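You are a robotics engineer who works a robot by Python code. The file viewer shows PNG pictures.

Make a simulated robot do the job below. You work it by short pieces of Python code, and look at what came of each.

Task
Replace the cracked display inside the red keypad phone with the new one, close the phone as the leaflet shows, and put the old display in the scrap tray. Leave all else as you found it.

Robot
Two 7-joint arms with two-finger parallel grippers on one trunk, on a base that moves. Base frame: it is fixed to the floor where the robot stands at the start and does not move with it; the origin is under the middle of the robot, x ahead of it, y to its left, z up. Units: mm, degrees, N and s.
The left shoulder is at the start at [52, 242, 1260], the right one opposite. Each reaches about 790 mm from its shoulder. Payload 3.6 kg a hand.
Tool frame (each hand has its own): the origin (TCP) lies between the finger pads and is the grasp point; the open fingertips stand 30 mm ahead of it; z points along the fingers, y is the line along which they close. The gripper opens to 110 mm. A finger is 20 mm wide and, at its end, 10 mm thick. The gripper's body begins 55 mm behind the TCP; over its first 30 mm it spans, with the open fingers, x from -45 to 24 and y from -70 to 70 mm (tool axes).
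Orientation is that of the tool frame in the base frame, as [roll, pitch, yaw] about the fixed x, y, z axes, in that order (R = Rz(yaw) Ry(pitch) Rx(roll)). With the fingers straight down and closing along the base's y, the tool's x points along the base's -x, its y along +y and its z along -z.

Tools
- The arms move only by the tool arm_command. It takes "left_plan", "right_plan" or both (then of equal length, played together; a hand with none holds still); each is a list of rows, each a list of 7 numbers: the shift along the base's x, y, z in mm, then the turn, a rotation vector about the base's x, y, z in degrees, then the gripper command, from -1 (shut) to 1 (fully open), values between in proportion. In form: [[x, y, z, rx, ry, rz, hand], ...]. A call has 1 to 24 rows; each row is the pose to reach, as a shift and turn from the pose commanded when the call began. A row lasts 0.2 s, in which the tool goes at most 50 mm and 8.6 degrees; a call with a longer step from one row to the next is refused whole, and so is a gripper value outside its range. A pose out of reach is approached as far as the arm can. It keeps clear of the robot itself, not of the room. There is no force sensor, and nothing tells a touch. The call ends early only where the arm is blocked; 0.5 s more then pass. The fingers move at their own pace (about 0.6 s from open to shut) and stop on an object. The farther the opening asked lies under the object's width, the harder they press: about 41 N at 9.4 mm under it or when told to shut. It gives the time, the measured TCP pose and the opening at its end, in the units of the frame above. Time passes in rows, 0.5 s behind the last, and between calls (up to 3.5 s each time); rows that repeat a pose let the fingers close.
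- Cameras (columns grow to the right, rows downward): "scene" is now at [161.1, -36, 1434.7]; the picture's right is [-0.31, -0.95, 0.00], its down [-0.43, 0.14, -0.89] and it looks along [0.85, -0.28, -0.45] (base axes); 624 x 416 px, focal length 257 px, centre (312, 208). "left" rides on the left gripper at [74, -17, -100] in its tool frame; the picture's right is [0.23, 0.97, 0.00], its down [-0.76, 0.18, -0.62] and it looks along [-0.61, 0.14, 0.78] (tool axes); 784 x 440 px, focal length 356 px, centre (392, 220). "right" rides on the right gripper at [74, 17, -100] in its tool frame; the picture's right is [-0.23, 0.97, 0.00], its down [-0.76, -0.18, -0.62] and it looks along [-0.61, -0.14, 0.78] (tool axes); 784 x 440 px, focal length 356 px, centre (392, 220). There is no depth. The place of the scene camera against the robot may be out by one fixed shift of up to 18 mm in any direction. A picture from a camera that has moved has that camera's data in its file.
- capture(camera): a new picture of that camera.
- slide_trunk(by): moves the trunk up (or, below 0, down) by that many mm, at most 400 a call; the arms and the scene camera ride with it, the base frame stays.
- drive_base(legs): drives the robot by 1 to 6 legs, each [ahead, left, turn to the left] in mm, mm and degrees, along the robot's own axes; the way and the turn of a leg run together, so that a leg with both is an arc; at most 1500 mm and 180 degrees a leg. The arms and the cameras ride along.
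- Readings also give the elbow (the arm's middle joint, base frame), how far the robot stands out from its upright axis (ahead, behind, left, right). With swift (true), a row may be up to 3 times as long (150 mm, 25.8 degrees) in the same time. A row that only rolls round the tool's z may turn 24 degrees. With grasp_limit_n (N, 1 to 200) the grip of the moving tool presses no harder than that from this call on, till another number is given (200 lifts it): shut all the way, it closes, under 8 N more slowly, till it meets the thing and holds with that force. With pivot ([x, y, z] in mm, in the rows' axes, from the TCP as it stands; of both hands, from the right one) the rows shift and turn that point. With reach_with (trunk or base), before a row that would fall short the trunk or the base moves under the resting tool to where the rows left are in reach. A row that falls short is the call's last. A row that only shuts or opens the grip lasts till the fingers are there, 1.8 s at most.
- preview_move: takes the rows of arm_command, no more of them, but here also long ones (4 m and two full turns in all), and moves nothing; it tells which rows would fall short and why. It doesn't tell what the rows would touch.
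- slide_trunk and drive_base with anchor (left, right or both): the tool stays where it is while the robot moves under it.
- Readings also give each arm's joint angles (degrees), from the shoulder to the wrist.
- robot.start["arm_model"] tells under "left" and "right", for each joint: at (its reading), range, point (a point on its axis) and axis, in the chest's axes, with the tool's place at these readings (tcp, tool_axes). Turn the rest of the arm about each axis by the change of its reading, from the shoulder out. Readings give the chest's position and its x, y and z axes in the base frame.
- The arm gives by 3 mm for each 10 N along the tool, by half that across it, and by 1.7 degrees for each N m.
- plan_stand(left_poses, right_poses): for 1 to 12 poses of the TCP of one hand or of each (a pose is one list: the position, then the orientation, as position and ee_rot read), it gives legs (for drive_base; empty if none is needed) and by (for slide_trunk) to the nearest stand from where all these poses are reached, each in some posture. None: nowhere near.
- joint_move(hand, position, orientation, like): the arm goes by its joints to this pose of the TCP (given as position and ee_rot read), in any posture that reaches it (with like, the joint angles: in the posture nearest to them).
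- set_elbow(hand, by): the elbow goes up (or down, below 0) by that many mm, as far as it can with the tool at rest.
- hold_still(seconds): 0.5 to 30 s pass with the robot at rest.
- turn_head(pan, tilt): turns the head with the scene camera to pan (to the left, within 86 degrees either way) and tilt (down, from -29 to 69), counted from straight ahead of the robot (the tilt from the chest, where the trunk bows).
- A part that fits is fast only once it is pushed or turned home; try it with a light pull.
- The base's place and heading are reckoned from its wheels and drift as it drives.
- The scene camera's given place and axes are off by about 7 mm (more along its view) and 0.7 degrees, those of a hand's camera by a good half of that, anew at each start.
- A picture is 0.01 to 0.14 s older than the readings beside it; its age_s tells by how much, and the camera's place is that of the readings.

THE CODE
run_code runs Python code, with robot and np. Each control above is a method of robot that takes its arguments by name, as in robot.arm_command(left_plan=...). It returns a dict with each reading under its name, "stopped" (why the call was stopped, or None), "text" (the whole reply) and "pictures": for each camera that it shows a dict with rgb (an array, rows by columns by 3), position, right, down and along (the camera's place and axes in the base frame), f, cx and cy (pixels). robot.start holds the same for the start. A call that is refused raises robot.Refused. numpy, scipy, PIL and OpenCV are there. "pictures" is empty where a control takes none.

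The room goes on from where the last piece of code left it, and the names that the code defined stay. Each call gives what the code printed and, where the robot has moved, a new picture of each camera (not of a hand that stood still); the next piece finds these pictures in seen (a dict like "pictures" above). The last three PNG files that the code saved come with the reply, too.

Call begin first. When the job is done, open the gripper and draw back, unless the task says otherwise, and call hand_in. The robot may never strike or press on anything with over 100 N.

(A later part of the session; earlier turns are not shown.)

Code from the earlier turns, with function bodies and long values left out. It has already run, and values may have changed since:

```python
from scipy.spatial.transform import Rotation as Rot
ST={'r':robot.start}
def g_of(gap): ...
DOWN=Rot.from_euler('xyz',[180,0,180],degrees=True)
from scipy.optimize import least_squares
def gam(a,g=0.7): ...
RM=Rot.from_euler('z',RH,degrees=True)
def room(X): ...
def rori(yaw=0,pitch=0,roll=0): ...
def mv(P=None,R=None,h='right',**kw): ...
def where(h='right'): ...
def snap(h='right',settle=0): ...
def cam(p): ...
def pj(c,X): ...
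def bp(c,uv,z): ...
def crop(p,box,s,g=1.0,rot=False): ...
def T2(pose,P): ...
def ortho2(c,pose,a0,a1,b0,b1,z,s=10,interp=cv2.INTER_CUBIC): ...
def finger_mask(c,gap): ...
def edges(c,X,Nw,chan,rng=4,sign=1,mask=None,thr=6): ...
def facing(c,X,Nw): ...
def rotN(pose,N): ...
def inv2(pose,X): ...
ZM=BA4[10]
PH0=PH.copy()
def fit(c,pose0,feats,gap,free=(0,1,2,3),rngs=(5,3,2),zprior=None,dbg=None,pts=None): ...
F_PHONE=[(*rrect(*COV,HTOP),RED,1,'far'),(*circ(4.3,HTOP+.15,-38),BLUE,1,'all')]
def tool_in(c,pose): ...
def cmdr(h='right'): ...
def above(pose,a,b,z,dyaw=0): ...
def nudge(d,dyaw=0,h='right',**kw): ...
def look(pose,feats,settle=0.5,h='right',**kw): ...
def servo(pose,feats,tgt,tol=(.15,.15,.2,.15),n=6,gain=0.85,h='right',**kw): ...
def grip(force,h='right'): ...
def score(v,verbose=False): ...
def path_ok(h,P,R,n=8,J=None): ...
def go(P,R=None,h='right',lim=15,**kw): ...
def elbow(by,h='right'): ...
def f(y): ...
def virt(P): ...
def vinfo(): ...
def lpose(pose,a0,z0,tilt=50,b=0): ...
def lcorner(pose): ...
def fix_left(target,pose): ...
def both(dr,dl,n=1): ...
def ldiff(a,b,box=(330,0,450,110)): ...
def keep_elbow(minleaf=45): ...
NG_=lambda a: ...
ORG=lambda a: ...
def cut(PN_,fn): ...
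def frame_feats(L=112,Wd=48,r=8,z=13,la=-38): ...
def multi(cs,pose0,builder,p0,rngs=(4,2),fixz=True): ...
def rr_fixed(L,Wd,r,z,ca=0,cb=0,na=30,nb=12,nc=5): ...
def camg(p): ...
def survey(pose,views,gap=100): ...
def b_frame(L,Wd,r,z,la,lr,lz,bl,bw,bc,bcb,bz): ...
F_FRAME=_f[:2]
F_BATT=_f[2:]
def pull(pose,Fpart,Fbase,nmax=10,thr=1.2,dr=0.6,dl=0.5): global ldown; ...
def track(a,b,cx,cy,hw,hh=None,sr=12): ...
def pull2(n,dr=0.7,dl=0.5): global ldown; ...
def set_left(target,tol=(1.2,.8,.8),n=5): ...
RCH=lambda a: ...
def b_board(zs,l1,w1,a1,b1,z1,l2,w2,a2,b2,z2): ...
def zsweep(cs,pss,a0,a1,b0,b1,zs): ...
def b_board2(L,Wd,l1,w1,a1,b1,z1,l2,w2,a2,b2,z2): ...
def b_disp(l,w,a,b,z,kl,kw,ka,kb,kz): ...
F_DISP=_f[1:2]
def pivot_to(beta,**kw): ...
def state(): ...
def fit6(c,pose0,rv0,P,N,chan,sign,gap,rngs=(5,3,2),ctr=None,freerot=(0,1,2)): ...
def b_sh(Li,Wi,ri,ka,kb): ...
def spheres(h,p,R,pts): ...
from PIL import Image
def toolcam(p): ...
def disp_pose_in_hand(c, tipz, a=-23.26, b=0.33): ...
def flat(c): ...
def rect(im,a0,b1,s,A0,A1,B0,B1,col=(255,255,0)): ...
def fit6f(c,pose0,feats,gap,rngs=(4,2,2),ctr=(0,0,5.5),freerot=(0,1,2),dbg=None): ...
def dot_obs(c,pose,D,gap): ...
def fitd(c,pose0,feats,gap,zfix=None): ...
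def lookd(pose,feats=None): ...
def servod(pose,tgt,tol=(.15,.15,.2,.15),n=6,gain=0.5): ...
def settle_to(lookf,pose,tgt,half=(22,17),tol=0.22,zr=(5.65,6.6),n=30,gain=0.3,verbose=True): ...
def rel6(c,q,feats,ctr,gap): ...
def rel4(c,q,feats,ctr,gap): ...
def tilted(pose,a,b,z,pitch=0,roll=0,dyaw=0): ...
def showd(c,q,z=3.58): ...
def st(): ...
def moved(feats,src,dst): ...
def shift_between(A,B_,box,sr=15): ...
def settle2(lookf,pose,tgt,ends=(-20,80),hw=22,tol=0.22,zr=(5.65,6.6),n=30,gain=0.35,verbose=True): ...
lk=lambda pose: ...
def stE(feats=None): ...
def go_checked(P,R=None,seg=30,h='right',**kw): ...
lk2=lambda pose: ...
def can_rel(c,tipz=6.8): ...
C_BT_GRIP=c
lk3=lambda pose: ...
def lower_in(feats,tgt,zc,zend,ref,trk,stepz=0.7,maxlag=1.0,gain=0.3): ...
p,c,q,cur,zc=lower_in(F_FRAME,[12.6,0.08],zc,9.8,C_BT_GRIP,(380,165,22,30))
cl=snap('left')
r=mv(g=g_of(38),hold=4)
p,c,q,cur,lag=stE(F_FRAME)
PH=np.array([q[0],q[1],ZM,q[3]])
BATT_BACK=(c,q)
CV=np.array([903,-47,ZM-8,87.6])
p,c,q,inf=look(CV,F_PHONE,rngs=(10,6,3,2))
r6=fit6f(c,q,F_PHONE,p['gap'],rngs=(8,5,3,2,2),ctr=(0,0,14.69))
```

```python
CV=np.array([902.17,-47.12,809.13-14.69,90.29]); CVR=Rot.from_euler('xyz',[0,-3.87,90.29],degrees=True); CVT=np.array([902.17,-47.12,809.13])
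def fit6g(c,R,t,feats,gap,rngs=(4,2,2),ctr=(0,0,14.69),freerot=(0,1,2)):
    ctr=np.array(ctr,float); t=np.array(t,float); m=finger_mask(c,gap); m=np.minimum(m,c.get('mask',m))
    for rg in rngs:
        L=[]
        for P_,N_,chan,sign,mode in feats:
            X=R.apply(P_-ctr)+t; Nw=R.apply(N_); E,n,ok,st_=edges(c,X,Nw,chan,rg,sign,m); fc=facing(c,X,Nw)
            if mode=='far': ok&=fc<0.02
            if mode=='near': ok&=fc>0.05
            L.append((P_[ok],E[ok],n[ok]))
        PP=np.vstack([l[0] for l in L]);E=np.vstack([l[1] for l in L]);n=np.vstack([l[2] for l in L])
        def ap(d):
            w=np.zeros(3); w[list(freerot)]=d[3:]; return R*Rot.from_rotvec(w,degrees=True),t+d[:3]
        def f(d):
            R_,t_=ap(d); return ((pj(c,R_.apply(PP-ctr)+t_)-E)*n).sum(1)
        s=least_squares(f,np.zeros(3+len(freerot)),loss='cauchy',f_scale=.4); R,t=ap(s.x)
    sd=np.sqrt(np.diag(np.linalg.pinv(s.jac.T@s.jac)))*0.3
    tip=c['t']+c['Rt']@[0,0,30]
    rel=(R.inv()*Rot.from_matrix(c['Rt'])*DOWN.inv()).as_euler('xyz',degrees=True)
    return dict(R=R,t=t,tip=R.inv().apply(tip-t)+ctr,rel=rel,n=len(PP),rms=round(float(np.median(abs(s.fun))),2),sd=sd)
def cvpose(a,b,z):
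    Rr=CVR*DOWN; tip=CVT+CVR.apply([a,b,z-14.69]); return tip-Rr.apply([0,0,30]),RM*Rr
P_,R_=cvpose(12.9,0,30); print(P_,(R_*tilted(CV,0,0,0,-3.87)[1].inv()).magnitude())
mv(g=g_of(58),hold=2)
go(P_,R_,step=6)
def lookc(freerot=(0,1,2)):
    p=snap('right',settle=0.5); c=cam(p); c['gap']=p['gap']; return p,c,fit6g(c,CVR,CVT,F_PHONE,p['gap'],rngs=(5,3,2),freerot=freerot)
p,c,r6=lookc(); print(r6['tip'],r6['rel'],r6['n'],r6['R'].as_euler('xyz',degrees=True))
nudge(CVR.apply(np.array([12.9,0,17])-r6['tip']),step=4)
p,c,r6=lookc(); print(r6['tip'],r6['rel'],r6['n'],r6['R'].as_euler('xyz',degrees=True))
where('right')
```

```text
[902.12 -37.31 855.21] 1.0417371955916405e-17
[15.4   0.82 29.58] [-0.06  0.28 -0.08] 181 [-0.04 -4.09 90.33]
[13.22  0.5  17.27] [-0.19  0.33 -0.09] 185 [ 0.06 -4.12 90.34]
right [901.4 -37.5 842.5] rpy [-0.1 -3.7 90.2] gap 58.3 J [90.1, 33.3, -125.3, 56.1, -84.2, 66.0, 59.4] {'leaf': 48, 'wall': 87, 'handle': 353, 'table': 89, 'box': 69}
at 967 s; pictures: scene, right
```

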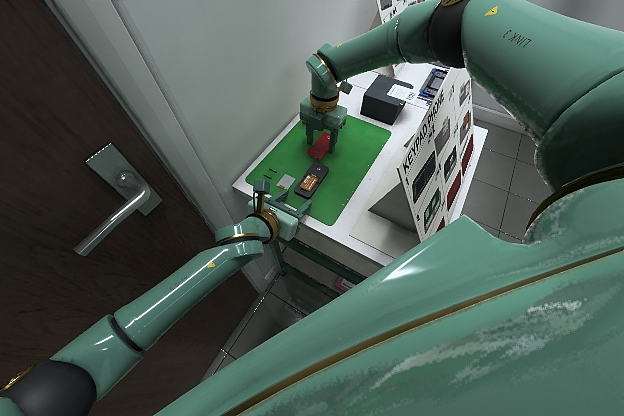

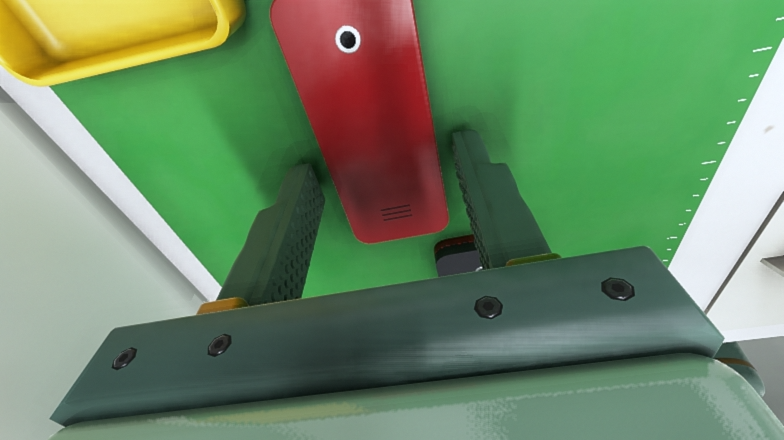

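```python
CVR=Rot.from_euler('xyz',[0,-4.1,90.33],degrees=True); CVT=r6['t']
tg=np.array([12.9,0,10.4])
for k in range(10):
    e=tg-r6['tip']
    if (abs(e)<[.3,.45,.4]).all(): break
    nudge(CVR.apply(e*(0.8 if abs(e[2])>2 else 0.5)),step=3)
    p,c,r6=lookc(); print(r6['tip'],r6['rel'],r6['n'])
C_CV_OPEN=c
grip(20)
p,c,r6=lookc(); print(r6['tip'],r6['rel'],r6['n']); C_CV_GRIP=c
nudge([0,0,5],step=2)
c1=snap('right',0.5); print(track(C_CV_GRIP,c1,347,42,18,18),track(C_CV_GRIP,c1,397,218,20,12))
nudge([0,0,22],step=7)
go(cmdr('right'),rori(PH[3]),astep=2)
p=snap('right',0.5); c=cam(p); print(track(C_CV_GRIP,p,347,42,18,18),track(C_CV_GRIP,p,397,218,20,12))
ps=disp_pose_in_hand(c,10.4,12.9,0)
r6=fit6g(c,Rot.from_euler('z',ps[3],degrees=True),T2(ps,[0,0,14.69]),F_PHONE,p['gap']); print(r6['tip'],r6['rel'],r6['n'],r6['sd'],r6['R'].as_euler('xyz',degrees=True))
where('right')
```

```text
[13.04 -0.25 11.44] [-0.28  0.29 -0.08] 187
[12.65 -0.6  10.9 ] [-0.27  0.31 -0.08] 187
[12.66 -0.6  10.93] [-0.25  0.32 -0.08] 187
[12.78  0.49 11.33] [-0.26  0.3  -0.08] 187
[12.46  0.13 10.69] [-0.25  0.33 -0.08] 187
[12.99  0.33 10.03] [-0.27  0.3  -0.07] 187
gap 47.5
[13.02 -0.08 10.23] [-0.13 -1.36  0.  ] 133
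[-0.01 -0.  ] [-0.    0.01]
[ 0.02 -0.05] [-0.12 -0.01]
[13.05 -0.12 10.21] [-0.14 -1.39 -0.03] 133 [0.02 0.05 0.08 0.19 0.06 0.04] [-0.01  1.46 90.7 ]
right [901.3 -36.  862.2] rpy [-0.2  0.1 90.7] gap 47.5 J [94.7, 34.7, -127.8, 63.0, -89.0, 65.0, 66.4] {'leaf': 66, 'wall': 87, 'handle': 341, 'table': 110, 'box': 91}
at 979 s; pictures: scene, right
```

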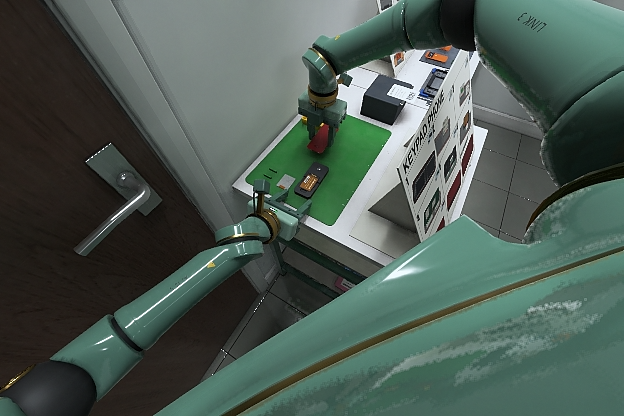

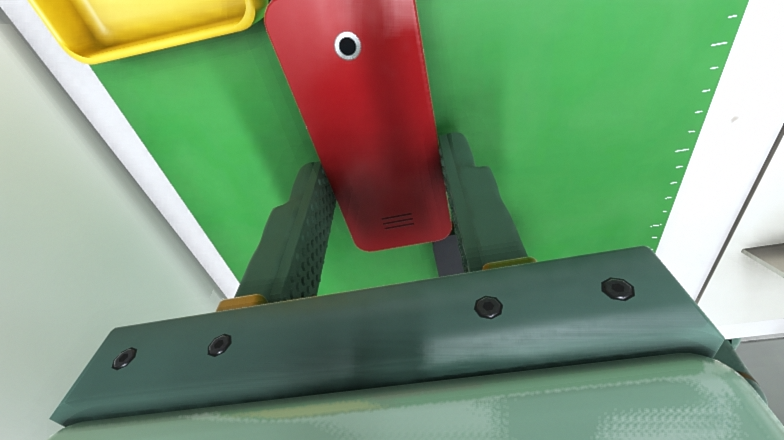

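```python
INH=(r6['tip'].copy(),r6['rel'].copy())
keep_elbow()
go_checked(*tilted(PH,-40,-10,34,-1.39),step=8,seg=35)
p,c,q,inf=look(PH,F_FRAME); print(q,inf)
go_checked(*tilted(PH,12,0,28,-1.39),step=8,seg=35)
p=snap('right',0.5); c=cam(p); c['gap']=p['gap']
A=gam(ortho2(*BATT_BACK,-70,100,-150,130,0,s=4),0.7); B_=gam(ortho2(c,PH,-70,100,-150,130,0,s=4),0.7)
Image.fromarray(np.hstack([A,B_])).save('o.png')
cl=snap('left')
Image.fromarray(crop(cl,(290,0,490,180),5,g=0.7)).save('l.png')
```

```text
[863.66  77.43 804.33  90.96] {'n': 13, 'rms': 0.02, 'sd': array([0.15, 1.94, 1.85, 0.47])}
at 986 s; pictures: scene, right, o.png, l.png
```

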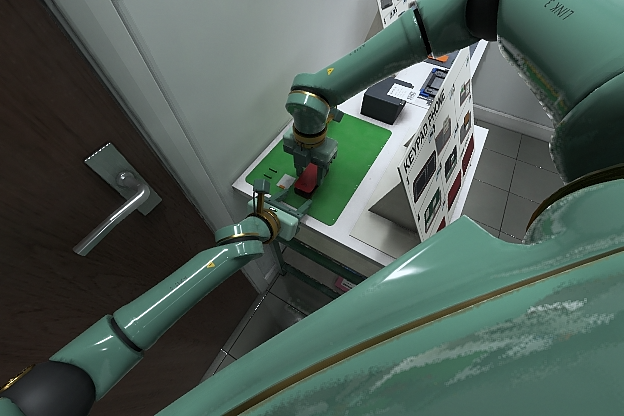

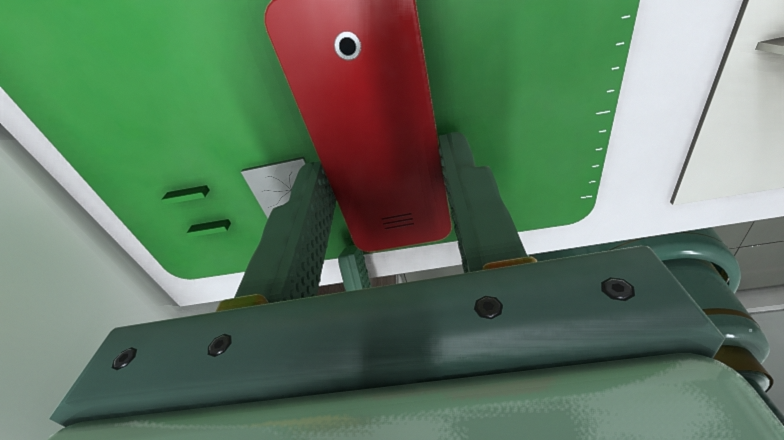

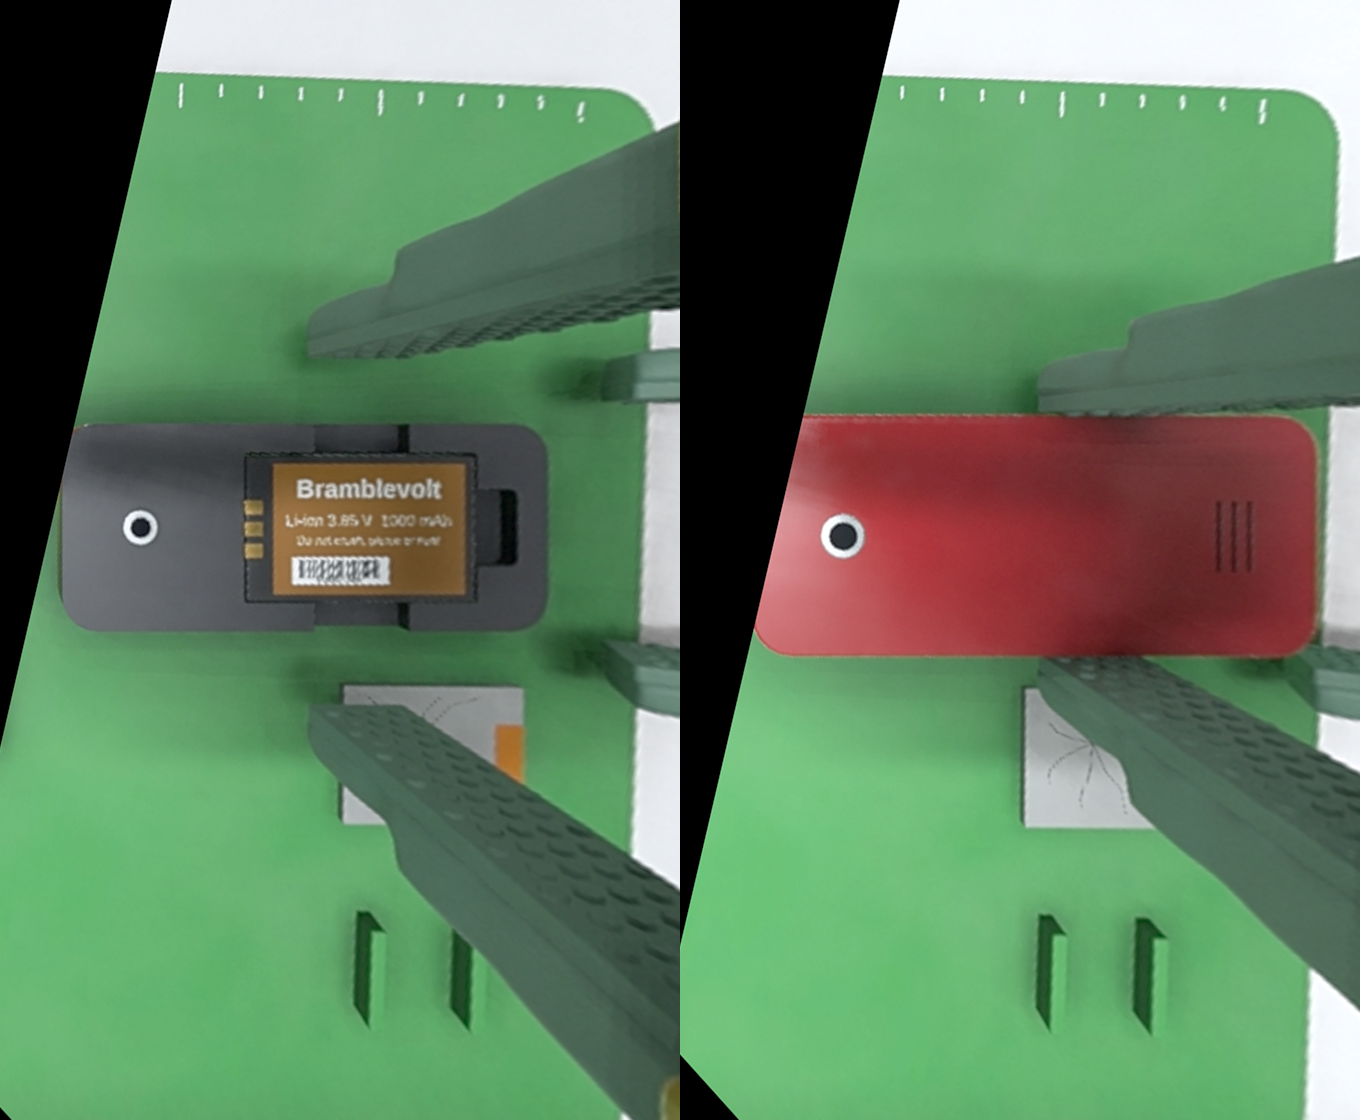

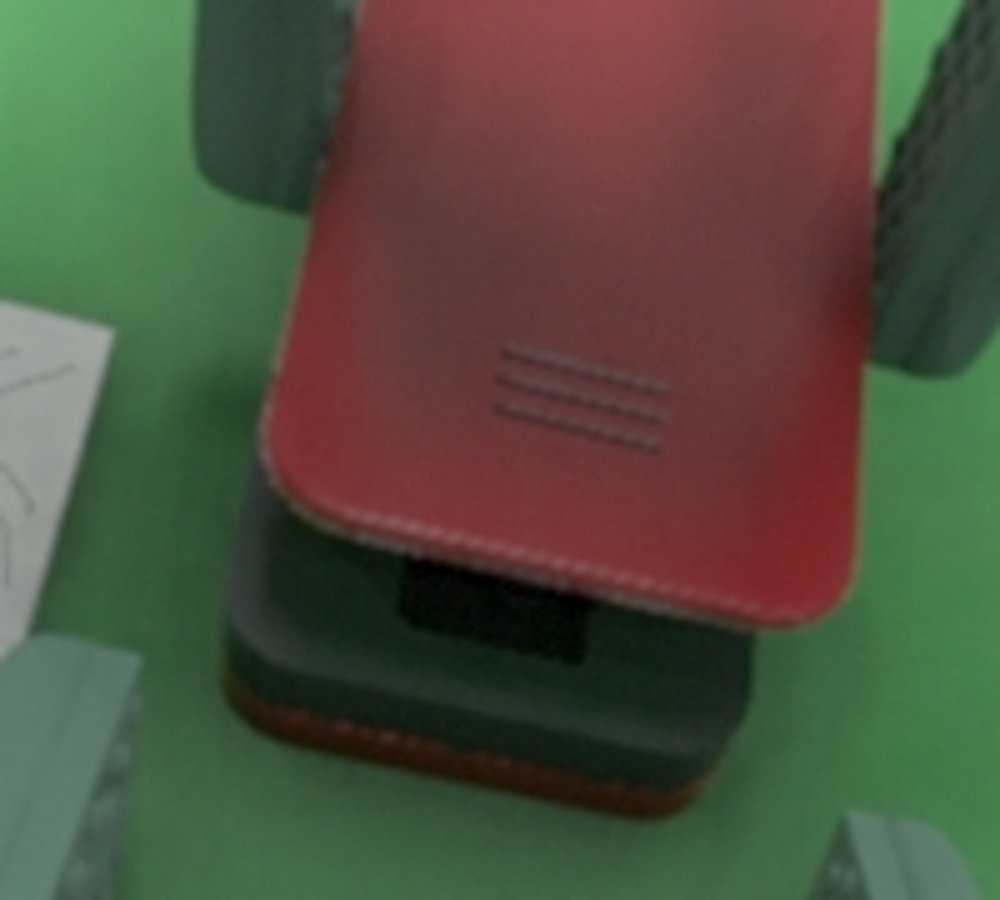

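```python
c0,q0=BATT_BACK
lum=lambda im: im.mean(-1)
def refine_line(c,q,P_,N_,chan,sign,rng=6):
    E,n,ok,st_=edges(c,T2(q,P_),rotN(q,N_),chan,rng,sign,finger_mask(c,c.get('gap',70)))
    X=np.array([inv2(q,x) for x in bp(c,E[ok],q[2]+P_[0,2])]); 
    t=np.cross([0,0,1.],N_[0]); u=X@t; v=X@N_[0]; k=np.polyfit(u,v,1); res=v-np.polyval(k,u); good=abs(res)<0.4; k=np.polyfit(u[good],v[good],1)
    X=np.outer(u[good],t)+np.outer(np.polyval(k,u[good]),N_[0]); X[:,2]=P_[0,2]
    print('line',good.sum(),k,np.std(res[good]).round(2)); return X,np.tile(N_[0],(len(X),1))
aa=np.arange(-20,75,5.); P1,N1=refine_line(c0,q0,np.c_[aa,111.7-(aa+30)*0.04,0*aa],np.tile([0,1.,0],(len(aa),1)),lum,-1)
bb=np.r_[np.arange(-80,-52,3.),np.arange(-26,24,4.)]; P2,N2=refine_line(c0,q0,np.c_[90.5+bb*0.035,bb,0*bb],np.tile([1.,0,0],(len(bb),1)),lum,-1)
qo,info=fit(c0,T2(q0,[60.5,-58,-1.3]).tolist()+[q0[3]-0.5],F_DISP,70.3,free=(0,1,3)); print(inv2(q0,qo[:3]),qo[3]-q0[3],info)
def tick_obs(c,pose,T):
    out=[];s=10
    for i,d in enumerate(T):
        uv=pj(c,T2(pose,d))
        if not(8<uv[0]<775 and 8<uv[1]<430): continue
        im=ortho2(c,pose,d[0]-3,d[0]+3,d[1]-3.2,d[1]+2.8,0,s=s)[...,0].astype('f4'); bg=np.median(im)
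        if im.max()-bg<50: continue
        w=np.clip(im-bg-0.25*(im.max()-bg),0,None); yy,xx=np.mgrid[:im.shape[0],:im.shape[1]]
        out.append((i,np.array([d[0]-3+((w*xx).sum()/w.sum()+.5)/s,d[1]+2.8-((w*yy).sum()/w.sum()+.5)/s,0])))
    return out
T0=np.array([[a,107.3-(a+15)*0.036,0] for a in (-14.8,-4.8,5.2,15.2,35.2,45.2,55.2)])
TK=np.array([x for i,x in tick_obs(c0,q0,T0)]); TK=np.array([x for i,x in tick_obs(c0,q0,TK)]); print(TK)
F_MAT=[(P1,N1,lum,-1,'all'),(P2,N2,lum,-1,'all')]+moved(F_DISP,qo,q0)
def fitm(c,pose0,gap):
    pose,inf=fit(c,pose0,F_MAT,gap); mask=finger_mask(c,gap); L=[]
    for P_,N_,chan,sign,mode in F_MAT:
        E,n,ok,st_=edges(c,T2(pose,P_),rotN(pose,N_),chan,2,sign,mask); L.append((P_[ok],E[ok],n[ok]))
    PP=np.vstack([l[0] for l in L]);E=np.vstack([l[1] for l in L]);n=np.vstack([l[2] for l in L])
    ob=tick_obs(c,pose,TK); idx=[i for i,x in ob]; UV=np.array([pj(c,T2(pose,x)) for i,x in ob]).reshape(-1,2)
    def f(d):
        q=pose+d; return np.r_[((pj(c,T2(q,PP))-E)*n).sum(1),(1.3*(pj(c,T2(q,TK[idx]))-UV)).ravel()]
    s=least_squares(f,np.zeros(4),loss='cauchy',f_scale=0.4)
    sd=np.sqrt(np.diag(np.linalg.pinv(s.jac.T@s.jac)))*0.5
    return pose+s.x,dict(n=len(PP),ns=[len(l[0]) for l in L],nt=len(idx),rms=round(float(np.median(abs(s.fun))),2),sd=sd.round(2))
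qq,inf=fitm(c0,q0,70.3); print(qq-q0,inf)
q,inf=fitm(c,PH,47.5); print(q,inf,tool_in(c,q))
```

```text
line 19 [  0.04 110.92] 0.03
line 21 [ 0.04 91.01] 0.07
[ 60.09 -58.42  -1.3 ] -0.5933421799403078 {'n': 20, 'rms': 0.02, 'sd': array([0.18, 0.24, 0.36])}
[[-14.69 107.36   0.  ]
 [ -4.72 106.88   0.  ]
 [  5.27 106.52   0.  ]
 [ 15.23 106.35   0.  ]
 [ 35.24 105.58   0.  ]
 [ 45.28 104.93   0.  ]
 [ 55.26 104.74   0.  ]]
[-0.  0. -0.  0.] {'n': 60, 'ns': [19, 21, 20], 'nt': 7, 'rms': 0.0, 'sd': array([0.05, 0.1 , 0.09, 0.04])}
[864.05  78.57 803.78  90.72] {'n': 46, 'ns': [18, 13, 15], 'nt': 7, 'rms': 0.08, 'sd': array([0.06, 0.09, 0.11, 0.04])} [14.1   1.79 28.7  -0.07  0.18 -1.45]
at 986 s; pictures: none, as the robot has not moved
```

```python
def lkm(pose):
    p=snap('right',settle=0.5); c=cam(p); c['gap']=p['gap']; q,inf=fitm(c,pose,p['gap']); return p,c,q,inf
cur=tool_in(c,q)
nudge(rotN(q,np.array([13.05,-0.12,19.5])-cur[:3]),step=3)
p,c,q,cur=settle2(lkm,PH,[13.05,-0.12,16.0,-0.03],ends=(-69,43),tol=0.35,zr=(15.3,16.9),n=20)
cl=snap('left')
Image.fromarray(crop(cl,(290,0,490,180),5,g=0.7)).save('l.png')
print(track(C_CV_GRIP,p,347,42,18,18),track(C_CV_GRIP,p,397,218,20,12))
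```

```text
[13.09  0.01 19.01 -0.06  0.14 -1.42] 0.17 [864.3   78.63  90.65]
   [13.34  0.08 17.12 -0.07  0.17 -1.44] 0.3 [864.72  78.78  90.64]
   [12.52  0.63 16.53 -0.05  0.22 -1.46] 0.77 [864.21  79.05  90.69]
   [12.81 -0.57 16.   -0.05  0.19 -1.42] 0.47 [864.19  78.29  90.6 ]
   [12.71 -0.55 16.03 -0.07  0.19 -1.42] 0.46 [864.18  78.38  90.62]
   [13.29 -0.36 16.52 -0.07  0.18 -1.41] 0.27 [863.88  78.68  90.67]
OK after 5
[-0.01 -0.04] [-0.16 -0.  ]
at 993 s; pictures: scene, right, l.png
```

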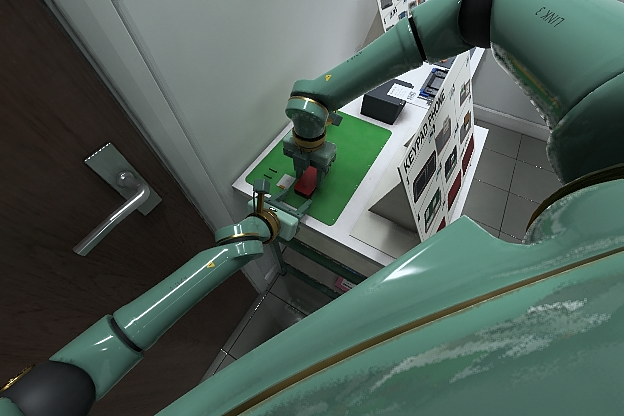

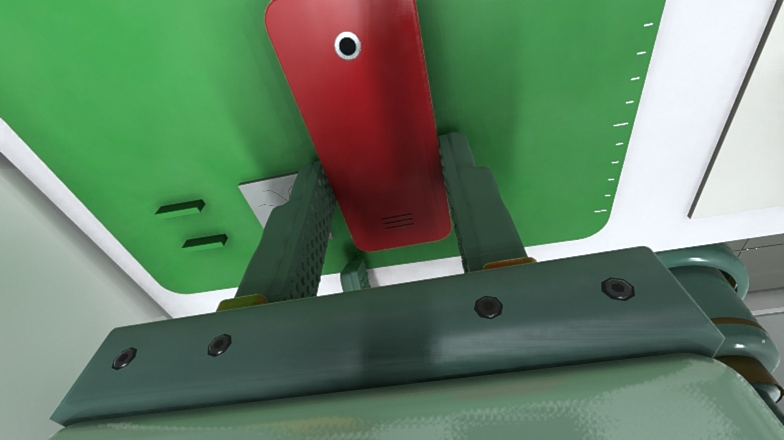

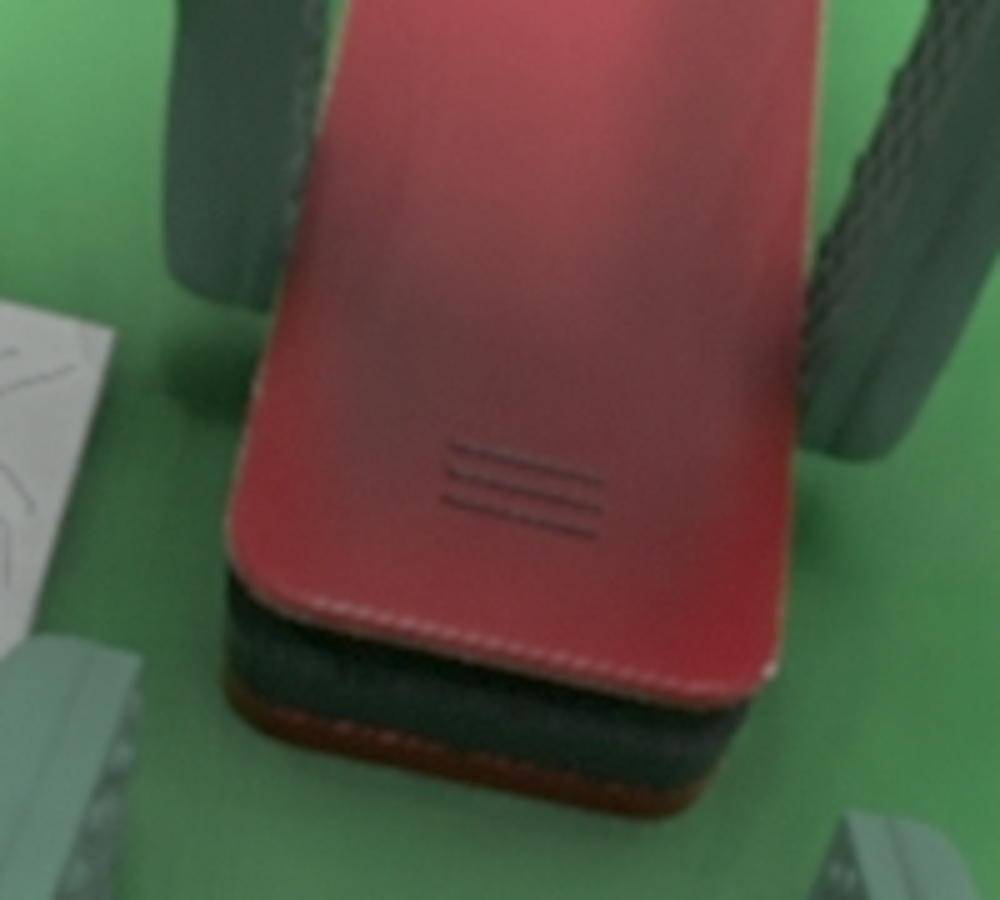

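```python
def lower_m(tgt,zc,zend,stepz=0.7,maxlag=1.1,gain=0.3):
    p,c,q,inf=lkm(PH); cur=tool_in(c,q)
    while zc>zend:
        e=np.array(tgt)-cur[:2]; dz=min(stepz,zc-zend+1e-3)
        nudge(rotN(PH,np.r_[e*gain,-dz])); zc-=dz
        p,c,q,inf=lkm(PH); cur=tool_in(c,q); print(cur,round(zc,2),track(C_CV_GRIP,p,347,42,18,18))
        if cur[2]-zc>maxlag: print('held up'); break
    return p,c,q,cur,zc
L_REF=snap('left')
p,c,q,cur,zc=lower_m([13.05,-0.12],16.3,11.5)
cl=snap('left')
print('phone in left view',track(L_REF,cl,385,157,30,8,sr=5))
Image.fromarray(crop(cl,(290,0,490,180),5,g=0.7)).save('l.png')
```

```text
[13.15 -0.03 14.98 -0.09  0.15 -1.47] 15.6 [-0.01 -0.04]
[13.13 -0.07 15.02 -0.09  0.14 -1.47] 14.9 [-0.01 -0.04]
[13.5  -0.03 14.14 -0.05  0.18 -1.37] 14.2 [-0.01 -0.04]
[12.68  0.58 13.51 -0.06  0.18 -1.46] 13.5 [-0.   -0.03]
[12.9  -0.58 12.97 -0.08  0.15 -1.41] 12.8 [ 0.   -0.04]
[13.5  -0.36 12.42 -0.07  0.17 -1.42] 12.1 [-0.01 -0.03]
[13.2  -0.7  11.86 -0.07  0.19 -1.42] 11.5 [-0.   -0.04]
phone in left view [0.6  0.12]
at 1000 s; pictures: scene, right, l.png
```

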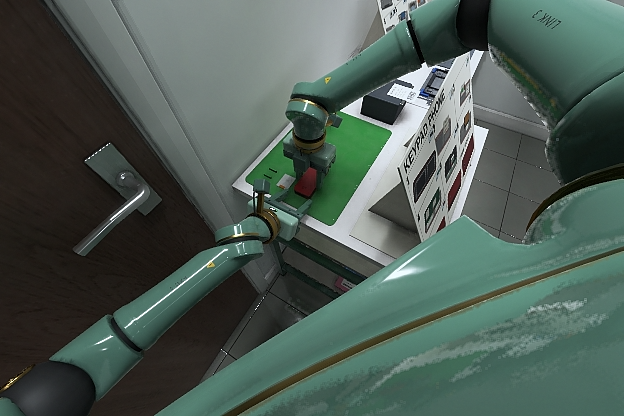

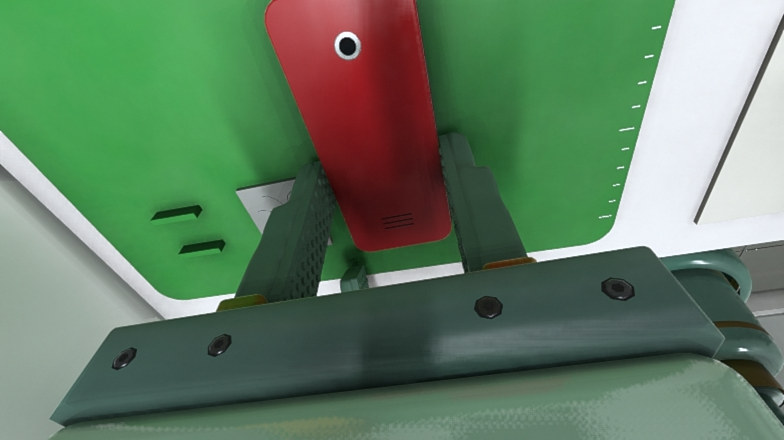

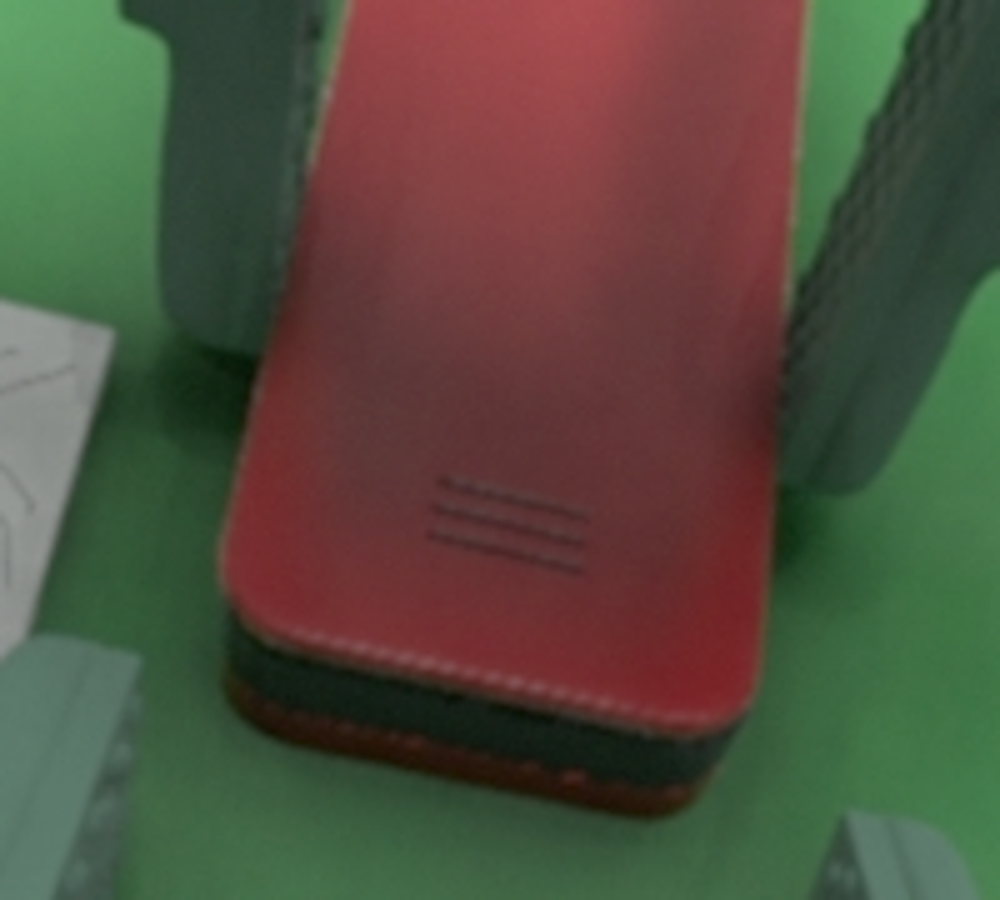

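```python
p,c,q,cur=settle2(lkm,PH,[13.05,-0.12,10.8,-0.03],ends=(-69,43),tol=0.27,zr=(10.1,11.1),n=24)
cl=snap('left')
print('phone in left view',track(L_REF,cl,385,159,30,6,sr=5))
Image.fromarray(crop(cl,(290,0,490,180),5,g=0.7)).save('l.png')
```

```text
[13.21 -0.7  11.86 -0.06  0.19 -1.42] 0.61 [864.42  79.04  90.67]
   [12.51 -0.09 11.32 -0.07  0.16 -1.43] 0.54 [863.62  78.39  90.64]
   [13.05  0.14 11.79 -0.09  0.16 -1.43] 0.33 [864.07  78.32  90.72]
   [13.65  0.35 11.21 -0.08  0.16 -1.43] 0.61 [864.27  78.06  90.67]
   [13.37  0.   10.68 -0.08  0.17 -1.4 ] 0.33 [863.95  79.03  90.7 ]
   [12.62  0.65 11.12 -0.09  0.13 -1.39] 0.84 [865.15  78.98  90.74]
   [12.81 -0.54 10.51 -0.1   0.14 -1.45] 0.47 [864.68  78.47  90.67]
   [12.11  0.02 11.   -0.07  0.18 -1.45] 0.94 [864.31  79.09  90.63]
   [12.68  0.21 10.44 -0.07  0.2  -1.45] 0.38 [863.65  78.32  90.69]
   [12.67  0.19 10.45 -0.07  0.2  -1.45] 0.39 [863.62  78.33  90.69]
   [12.8  -0.94 10.93 -0.12  0.13 -1.48] 0.88 [864.44  78.49  90.73]
   [13.46 -0.84 11.42 -0.06  0.2  -1.41] 0.74 [864.26  78.12  90.67]
   [13.54  0.34 10.85 -0.08  0.17 -1.41] 0.52 [864.8   78.27  90.72]
   [13.56  0.3  10.86 -0.07  0.17 -1.41] 0.51 [864.8   78.32  90.72]
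   [13.57  0.28 10.86 -0.07  0.17 -1.41] 0.52 [864.79  78.31  90.71]
   [13.56  0.3  10.85 -0.08  0.17 -1.41] 0.51 [864.8   78.32  90.72]
   [13.56  0.28 10.86 -0.08  0.17 -1.41] 0.51 [864.79  78.32  90.72]
   [13.27 -0.02 10.29 -0.08  0.17 -1.41] 0.23 [863.95  78.49  90.72]
OK after 17
phone in left view [2.79 0.06]
at 1017 s; pictures: scene, l.png
```

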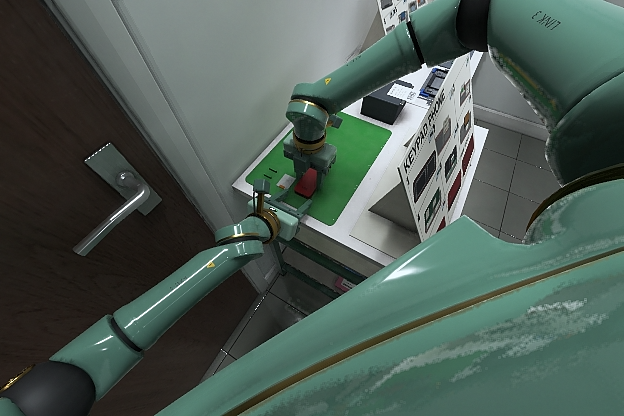

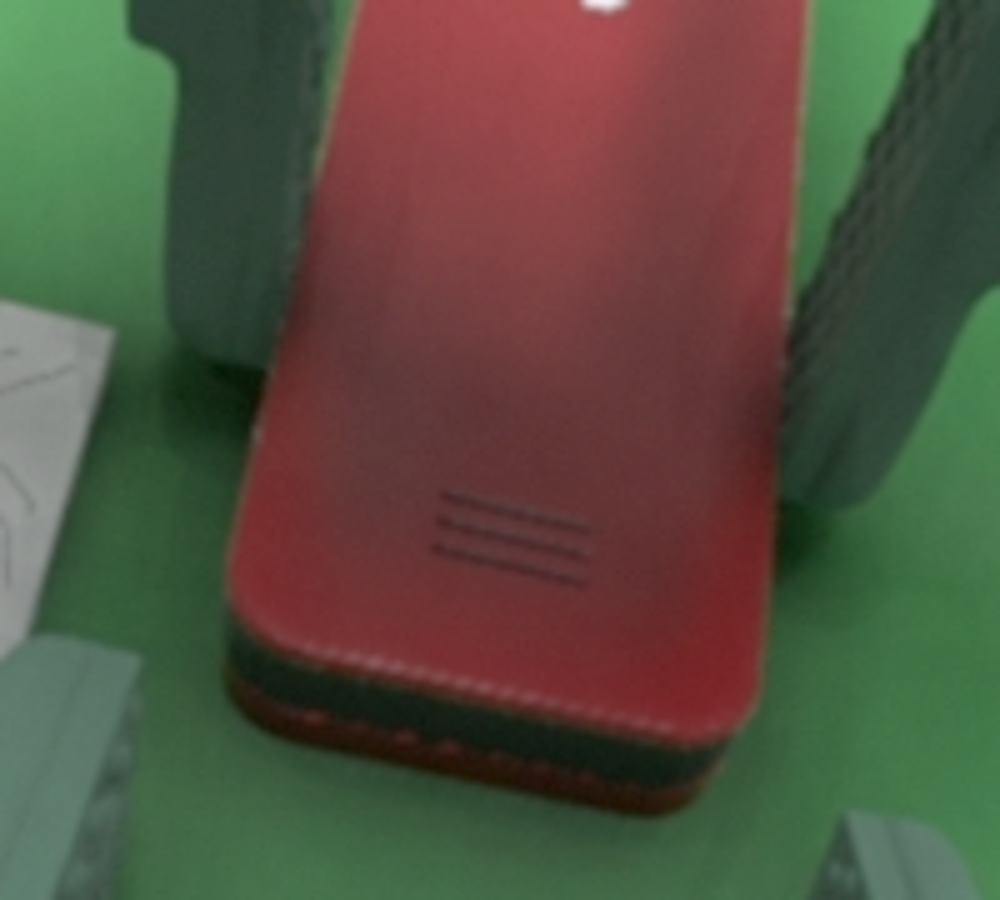

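```python
for k in range(4):
    nudge([0,0,-1.2],step=0.6)
    p,c,q,inf=lkm(PH); print(tool_in(c,q),cmdr('right')-room(ST['r']['right_position']),track(C_CV_GRIP,p,347,42,18,18))
cl=snap('left'); a=crop(cl,(310,70,470,180),5,g=0.6)
nudge([0,0,4.8],step=1.2)
nudge([0,0,4],step=1)
p,c,q,inf=lkm(PH); print(tool_in(c,q),track(C_CV_GRIP,p,347,42,18,18))
cl=snap('left'); b=crop(cl,(310,70,470,180),5,g=0.6)
Image.fromarray(np.hstack([a,b])).save('l.png')
```

```text
[12.85 -0.38 10.02 -0.1   0.17 -1.42] [ 2.63 -2.08  0.25] [ 0.02 -0.04]
[12.76 -0.63 10.04 -0.07  0.16 -1.41] [ 2.33 -1.88 -0.95] [ 0.01 -0.03]
[12.59 -0.68  9.88 -0.06  0.07 -1.35] [ 2.33 -1.78 -1.95] [ 0.01 -0.04]
[12.57 -0.7   9.8  -0.11 -0.03 -1.34] [ 2.53 -2.58 -4.45] [-0.01 -0.03]
[12.27 -0.02 13.85 -0.1   0.1  -1.46] [ 0.01 -0.04]
at 1023 s; pictures: scene, right, l.png
```

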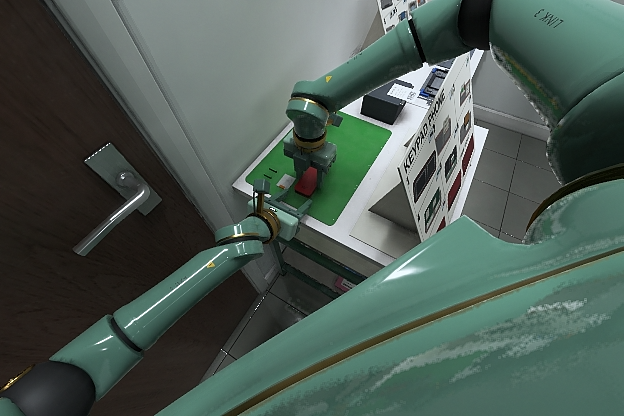

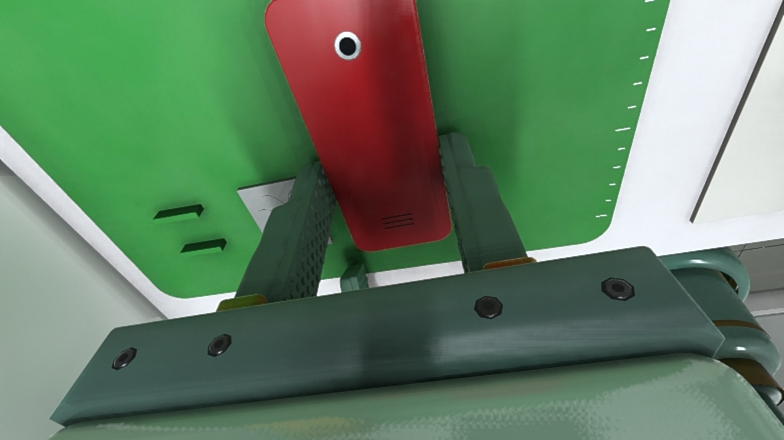

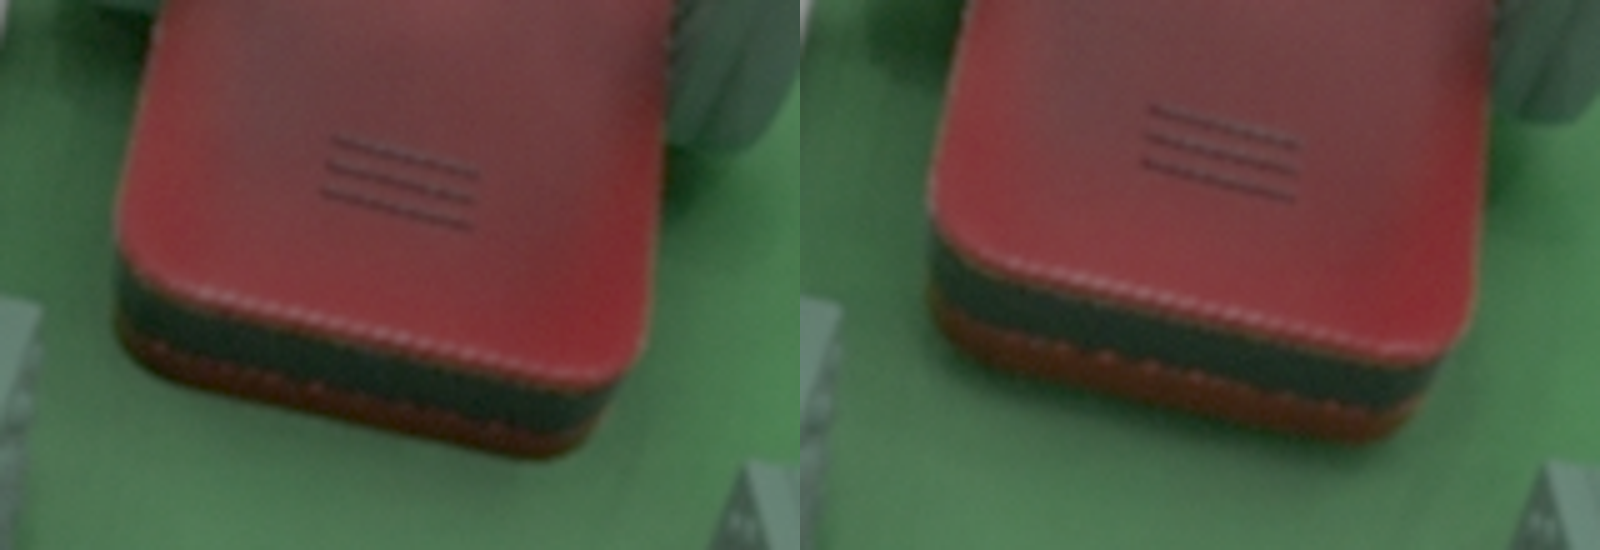

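```python
nudge([0,0,-3.9],step=1)
p,c,q,inf=lkm(PH); print(tool_in(c,q))
r=mv(g=g_of(58),hold=4); print(r['right_finger_gap'])
nudge([0,0,14],step=5)
keep_elbow()
go(*above(PH,-5,0,28),step=8)
p,c,q,inf=lkm(PH); print(q,inf)
r6=fit6g(c,Rot.from_euler('z',q[3],degrees=True),T2(q,[0,0,14.69]),F_PHONE,p['gap']); print(inv2(q,r6['t']),r6['R'].as_euler('xyz',degrees=True)-[0,0,q[3]],r6['n'],r6['sd'])
qp,inf=fit(c,q,F_PHONE,p['gap']); print(qp,inf,inv2(q,qp[:3]))
PH=np.array([qp[0],qp[1],ZM,qp[3]]); print(PH0)
cl=snap('left')
Image.fromarray(crop(cl,(290,0,490,180),5,g=0.6)).save('l.png')
```

```text
[12.77 -0.09 10.43 -0.11  0.12 -1.46]
58.1
[864.07  78.65 803.67  90.69] {'n': 49, 'ns': [19, 19, 11], 'nt': 7, 'rms': 0.03, 'sd': array([0.07, 0.12, 0.12, 0.05])}
[-0.62  0.03 14.62] [-0.09 -0.19 -0.16] 189 [0.02 0.06 0.1  0.21 0.07 0.03]
[864.04  78.03 803.72  90.5 ] {'n': 189, 'rms': 0.12, 'sd': array([0.03, 0.09, 0.1 , 0.04])} [-0.62  0.04  0.05]
[824.09 -17.74 803.46 -91.25]
at 1029 s; pictures: scene, right, l.png
```

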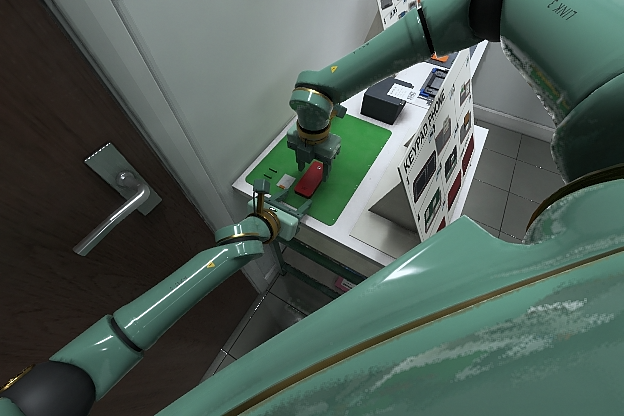

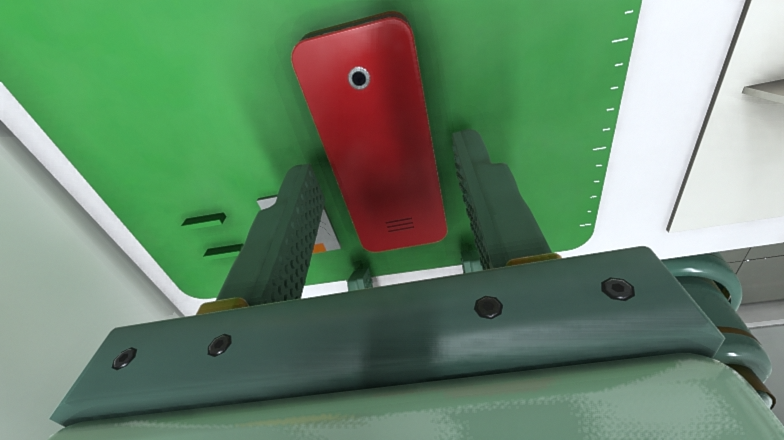

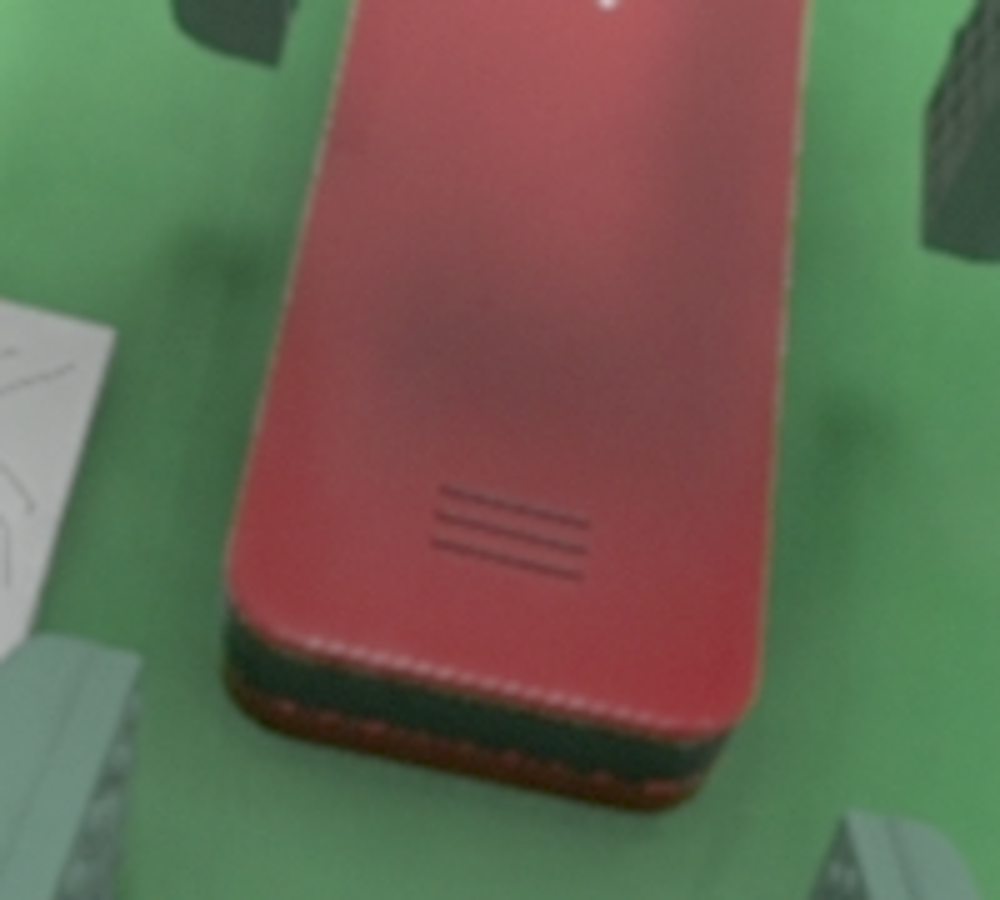

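```python
nudge([0,0,25],h='left',step=8); nudge([-10,35,10],h='left',step=10); where('left')
go(*above(PH,-1,0,18),step=5)
p,c,q,inf=look(PH,F_PHONE); cur=tool_in(c,q); print(cur)
nudge(rotN(q,np.array([0,0,6])-cur[:3]),step=4)
p,c,q,cur=servo(PH,F_PHONE,[0,0,2.6,0],n=4,gain=0.7,tol=(1,.6,.6,.4))
grip(12)
p,c,q,inf=look(PH,F_PHONE); print(tool_in(c,q)); C_PH_GRIP=c; PH_INH=tool_in(c,q)
nudge([0,0,5],step=2)
nudge([0,0,20],step=6)
p=snap('right',0.5); print(track(C_PH_GRIP,p,358,88,18,18)); where('right')
```

```text
left [852.5 209.2 866.9] rpy [ 0.3 62.  91.1] gap 55.4 J [40.8, 13.0, -79.4, 95.1, 18.1, -36.8, -138.7] {'leaf': 117, 'wall': 68, 'handle': 63, 'table': 85, 'box': 445}
[ 1.41  1.52 17.79  0.01 -0.11 -0.05]
  at [-0.26  0.08  6.28 -0.   -0.06 -0.02] 179 0.12
  at [-0.4   0.39  4.04 -0.01 -0.08 -0.05] 150 0.12
  at [ 0.23  0.62  3.48 -0.01 -0.15 -0.04] 151 0.12
  at [ 0.46 -0.55  2.99 -0.01 -0.08 -0.03] 152 0.1
gap 48.0
[-0.05 -0.06  2.24 -0.01  0.11  0.02]
[0.01 0.  ]
right [865.3  79.6 861.1] rpy [ 0.1  0.  90.6] gap 48.0 J [96.2, 39.4, -124.8, 93.0, -109.6, 64.8, 97.8] {'leaf': 56, 'wall': 123, 'handle': 240, 'table': 110, 'box': 189}
at 1042 s; pictures: scene, right, left
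```

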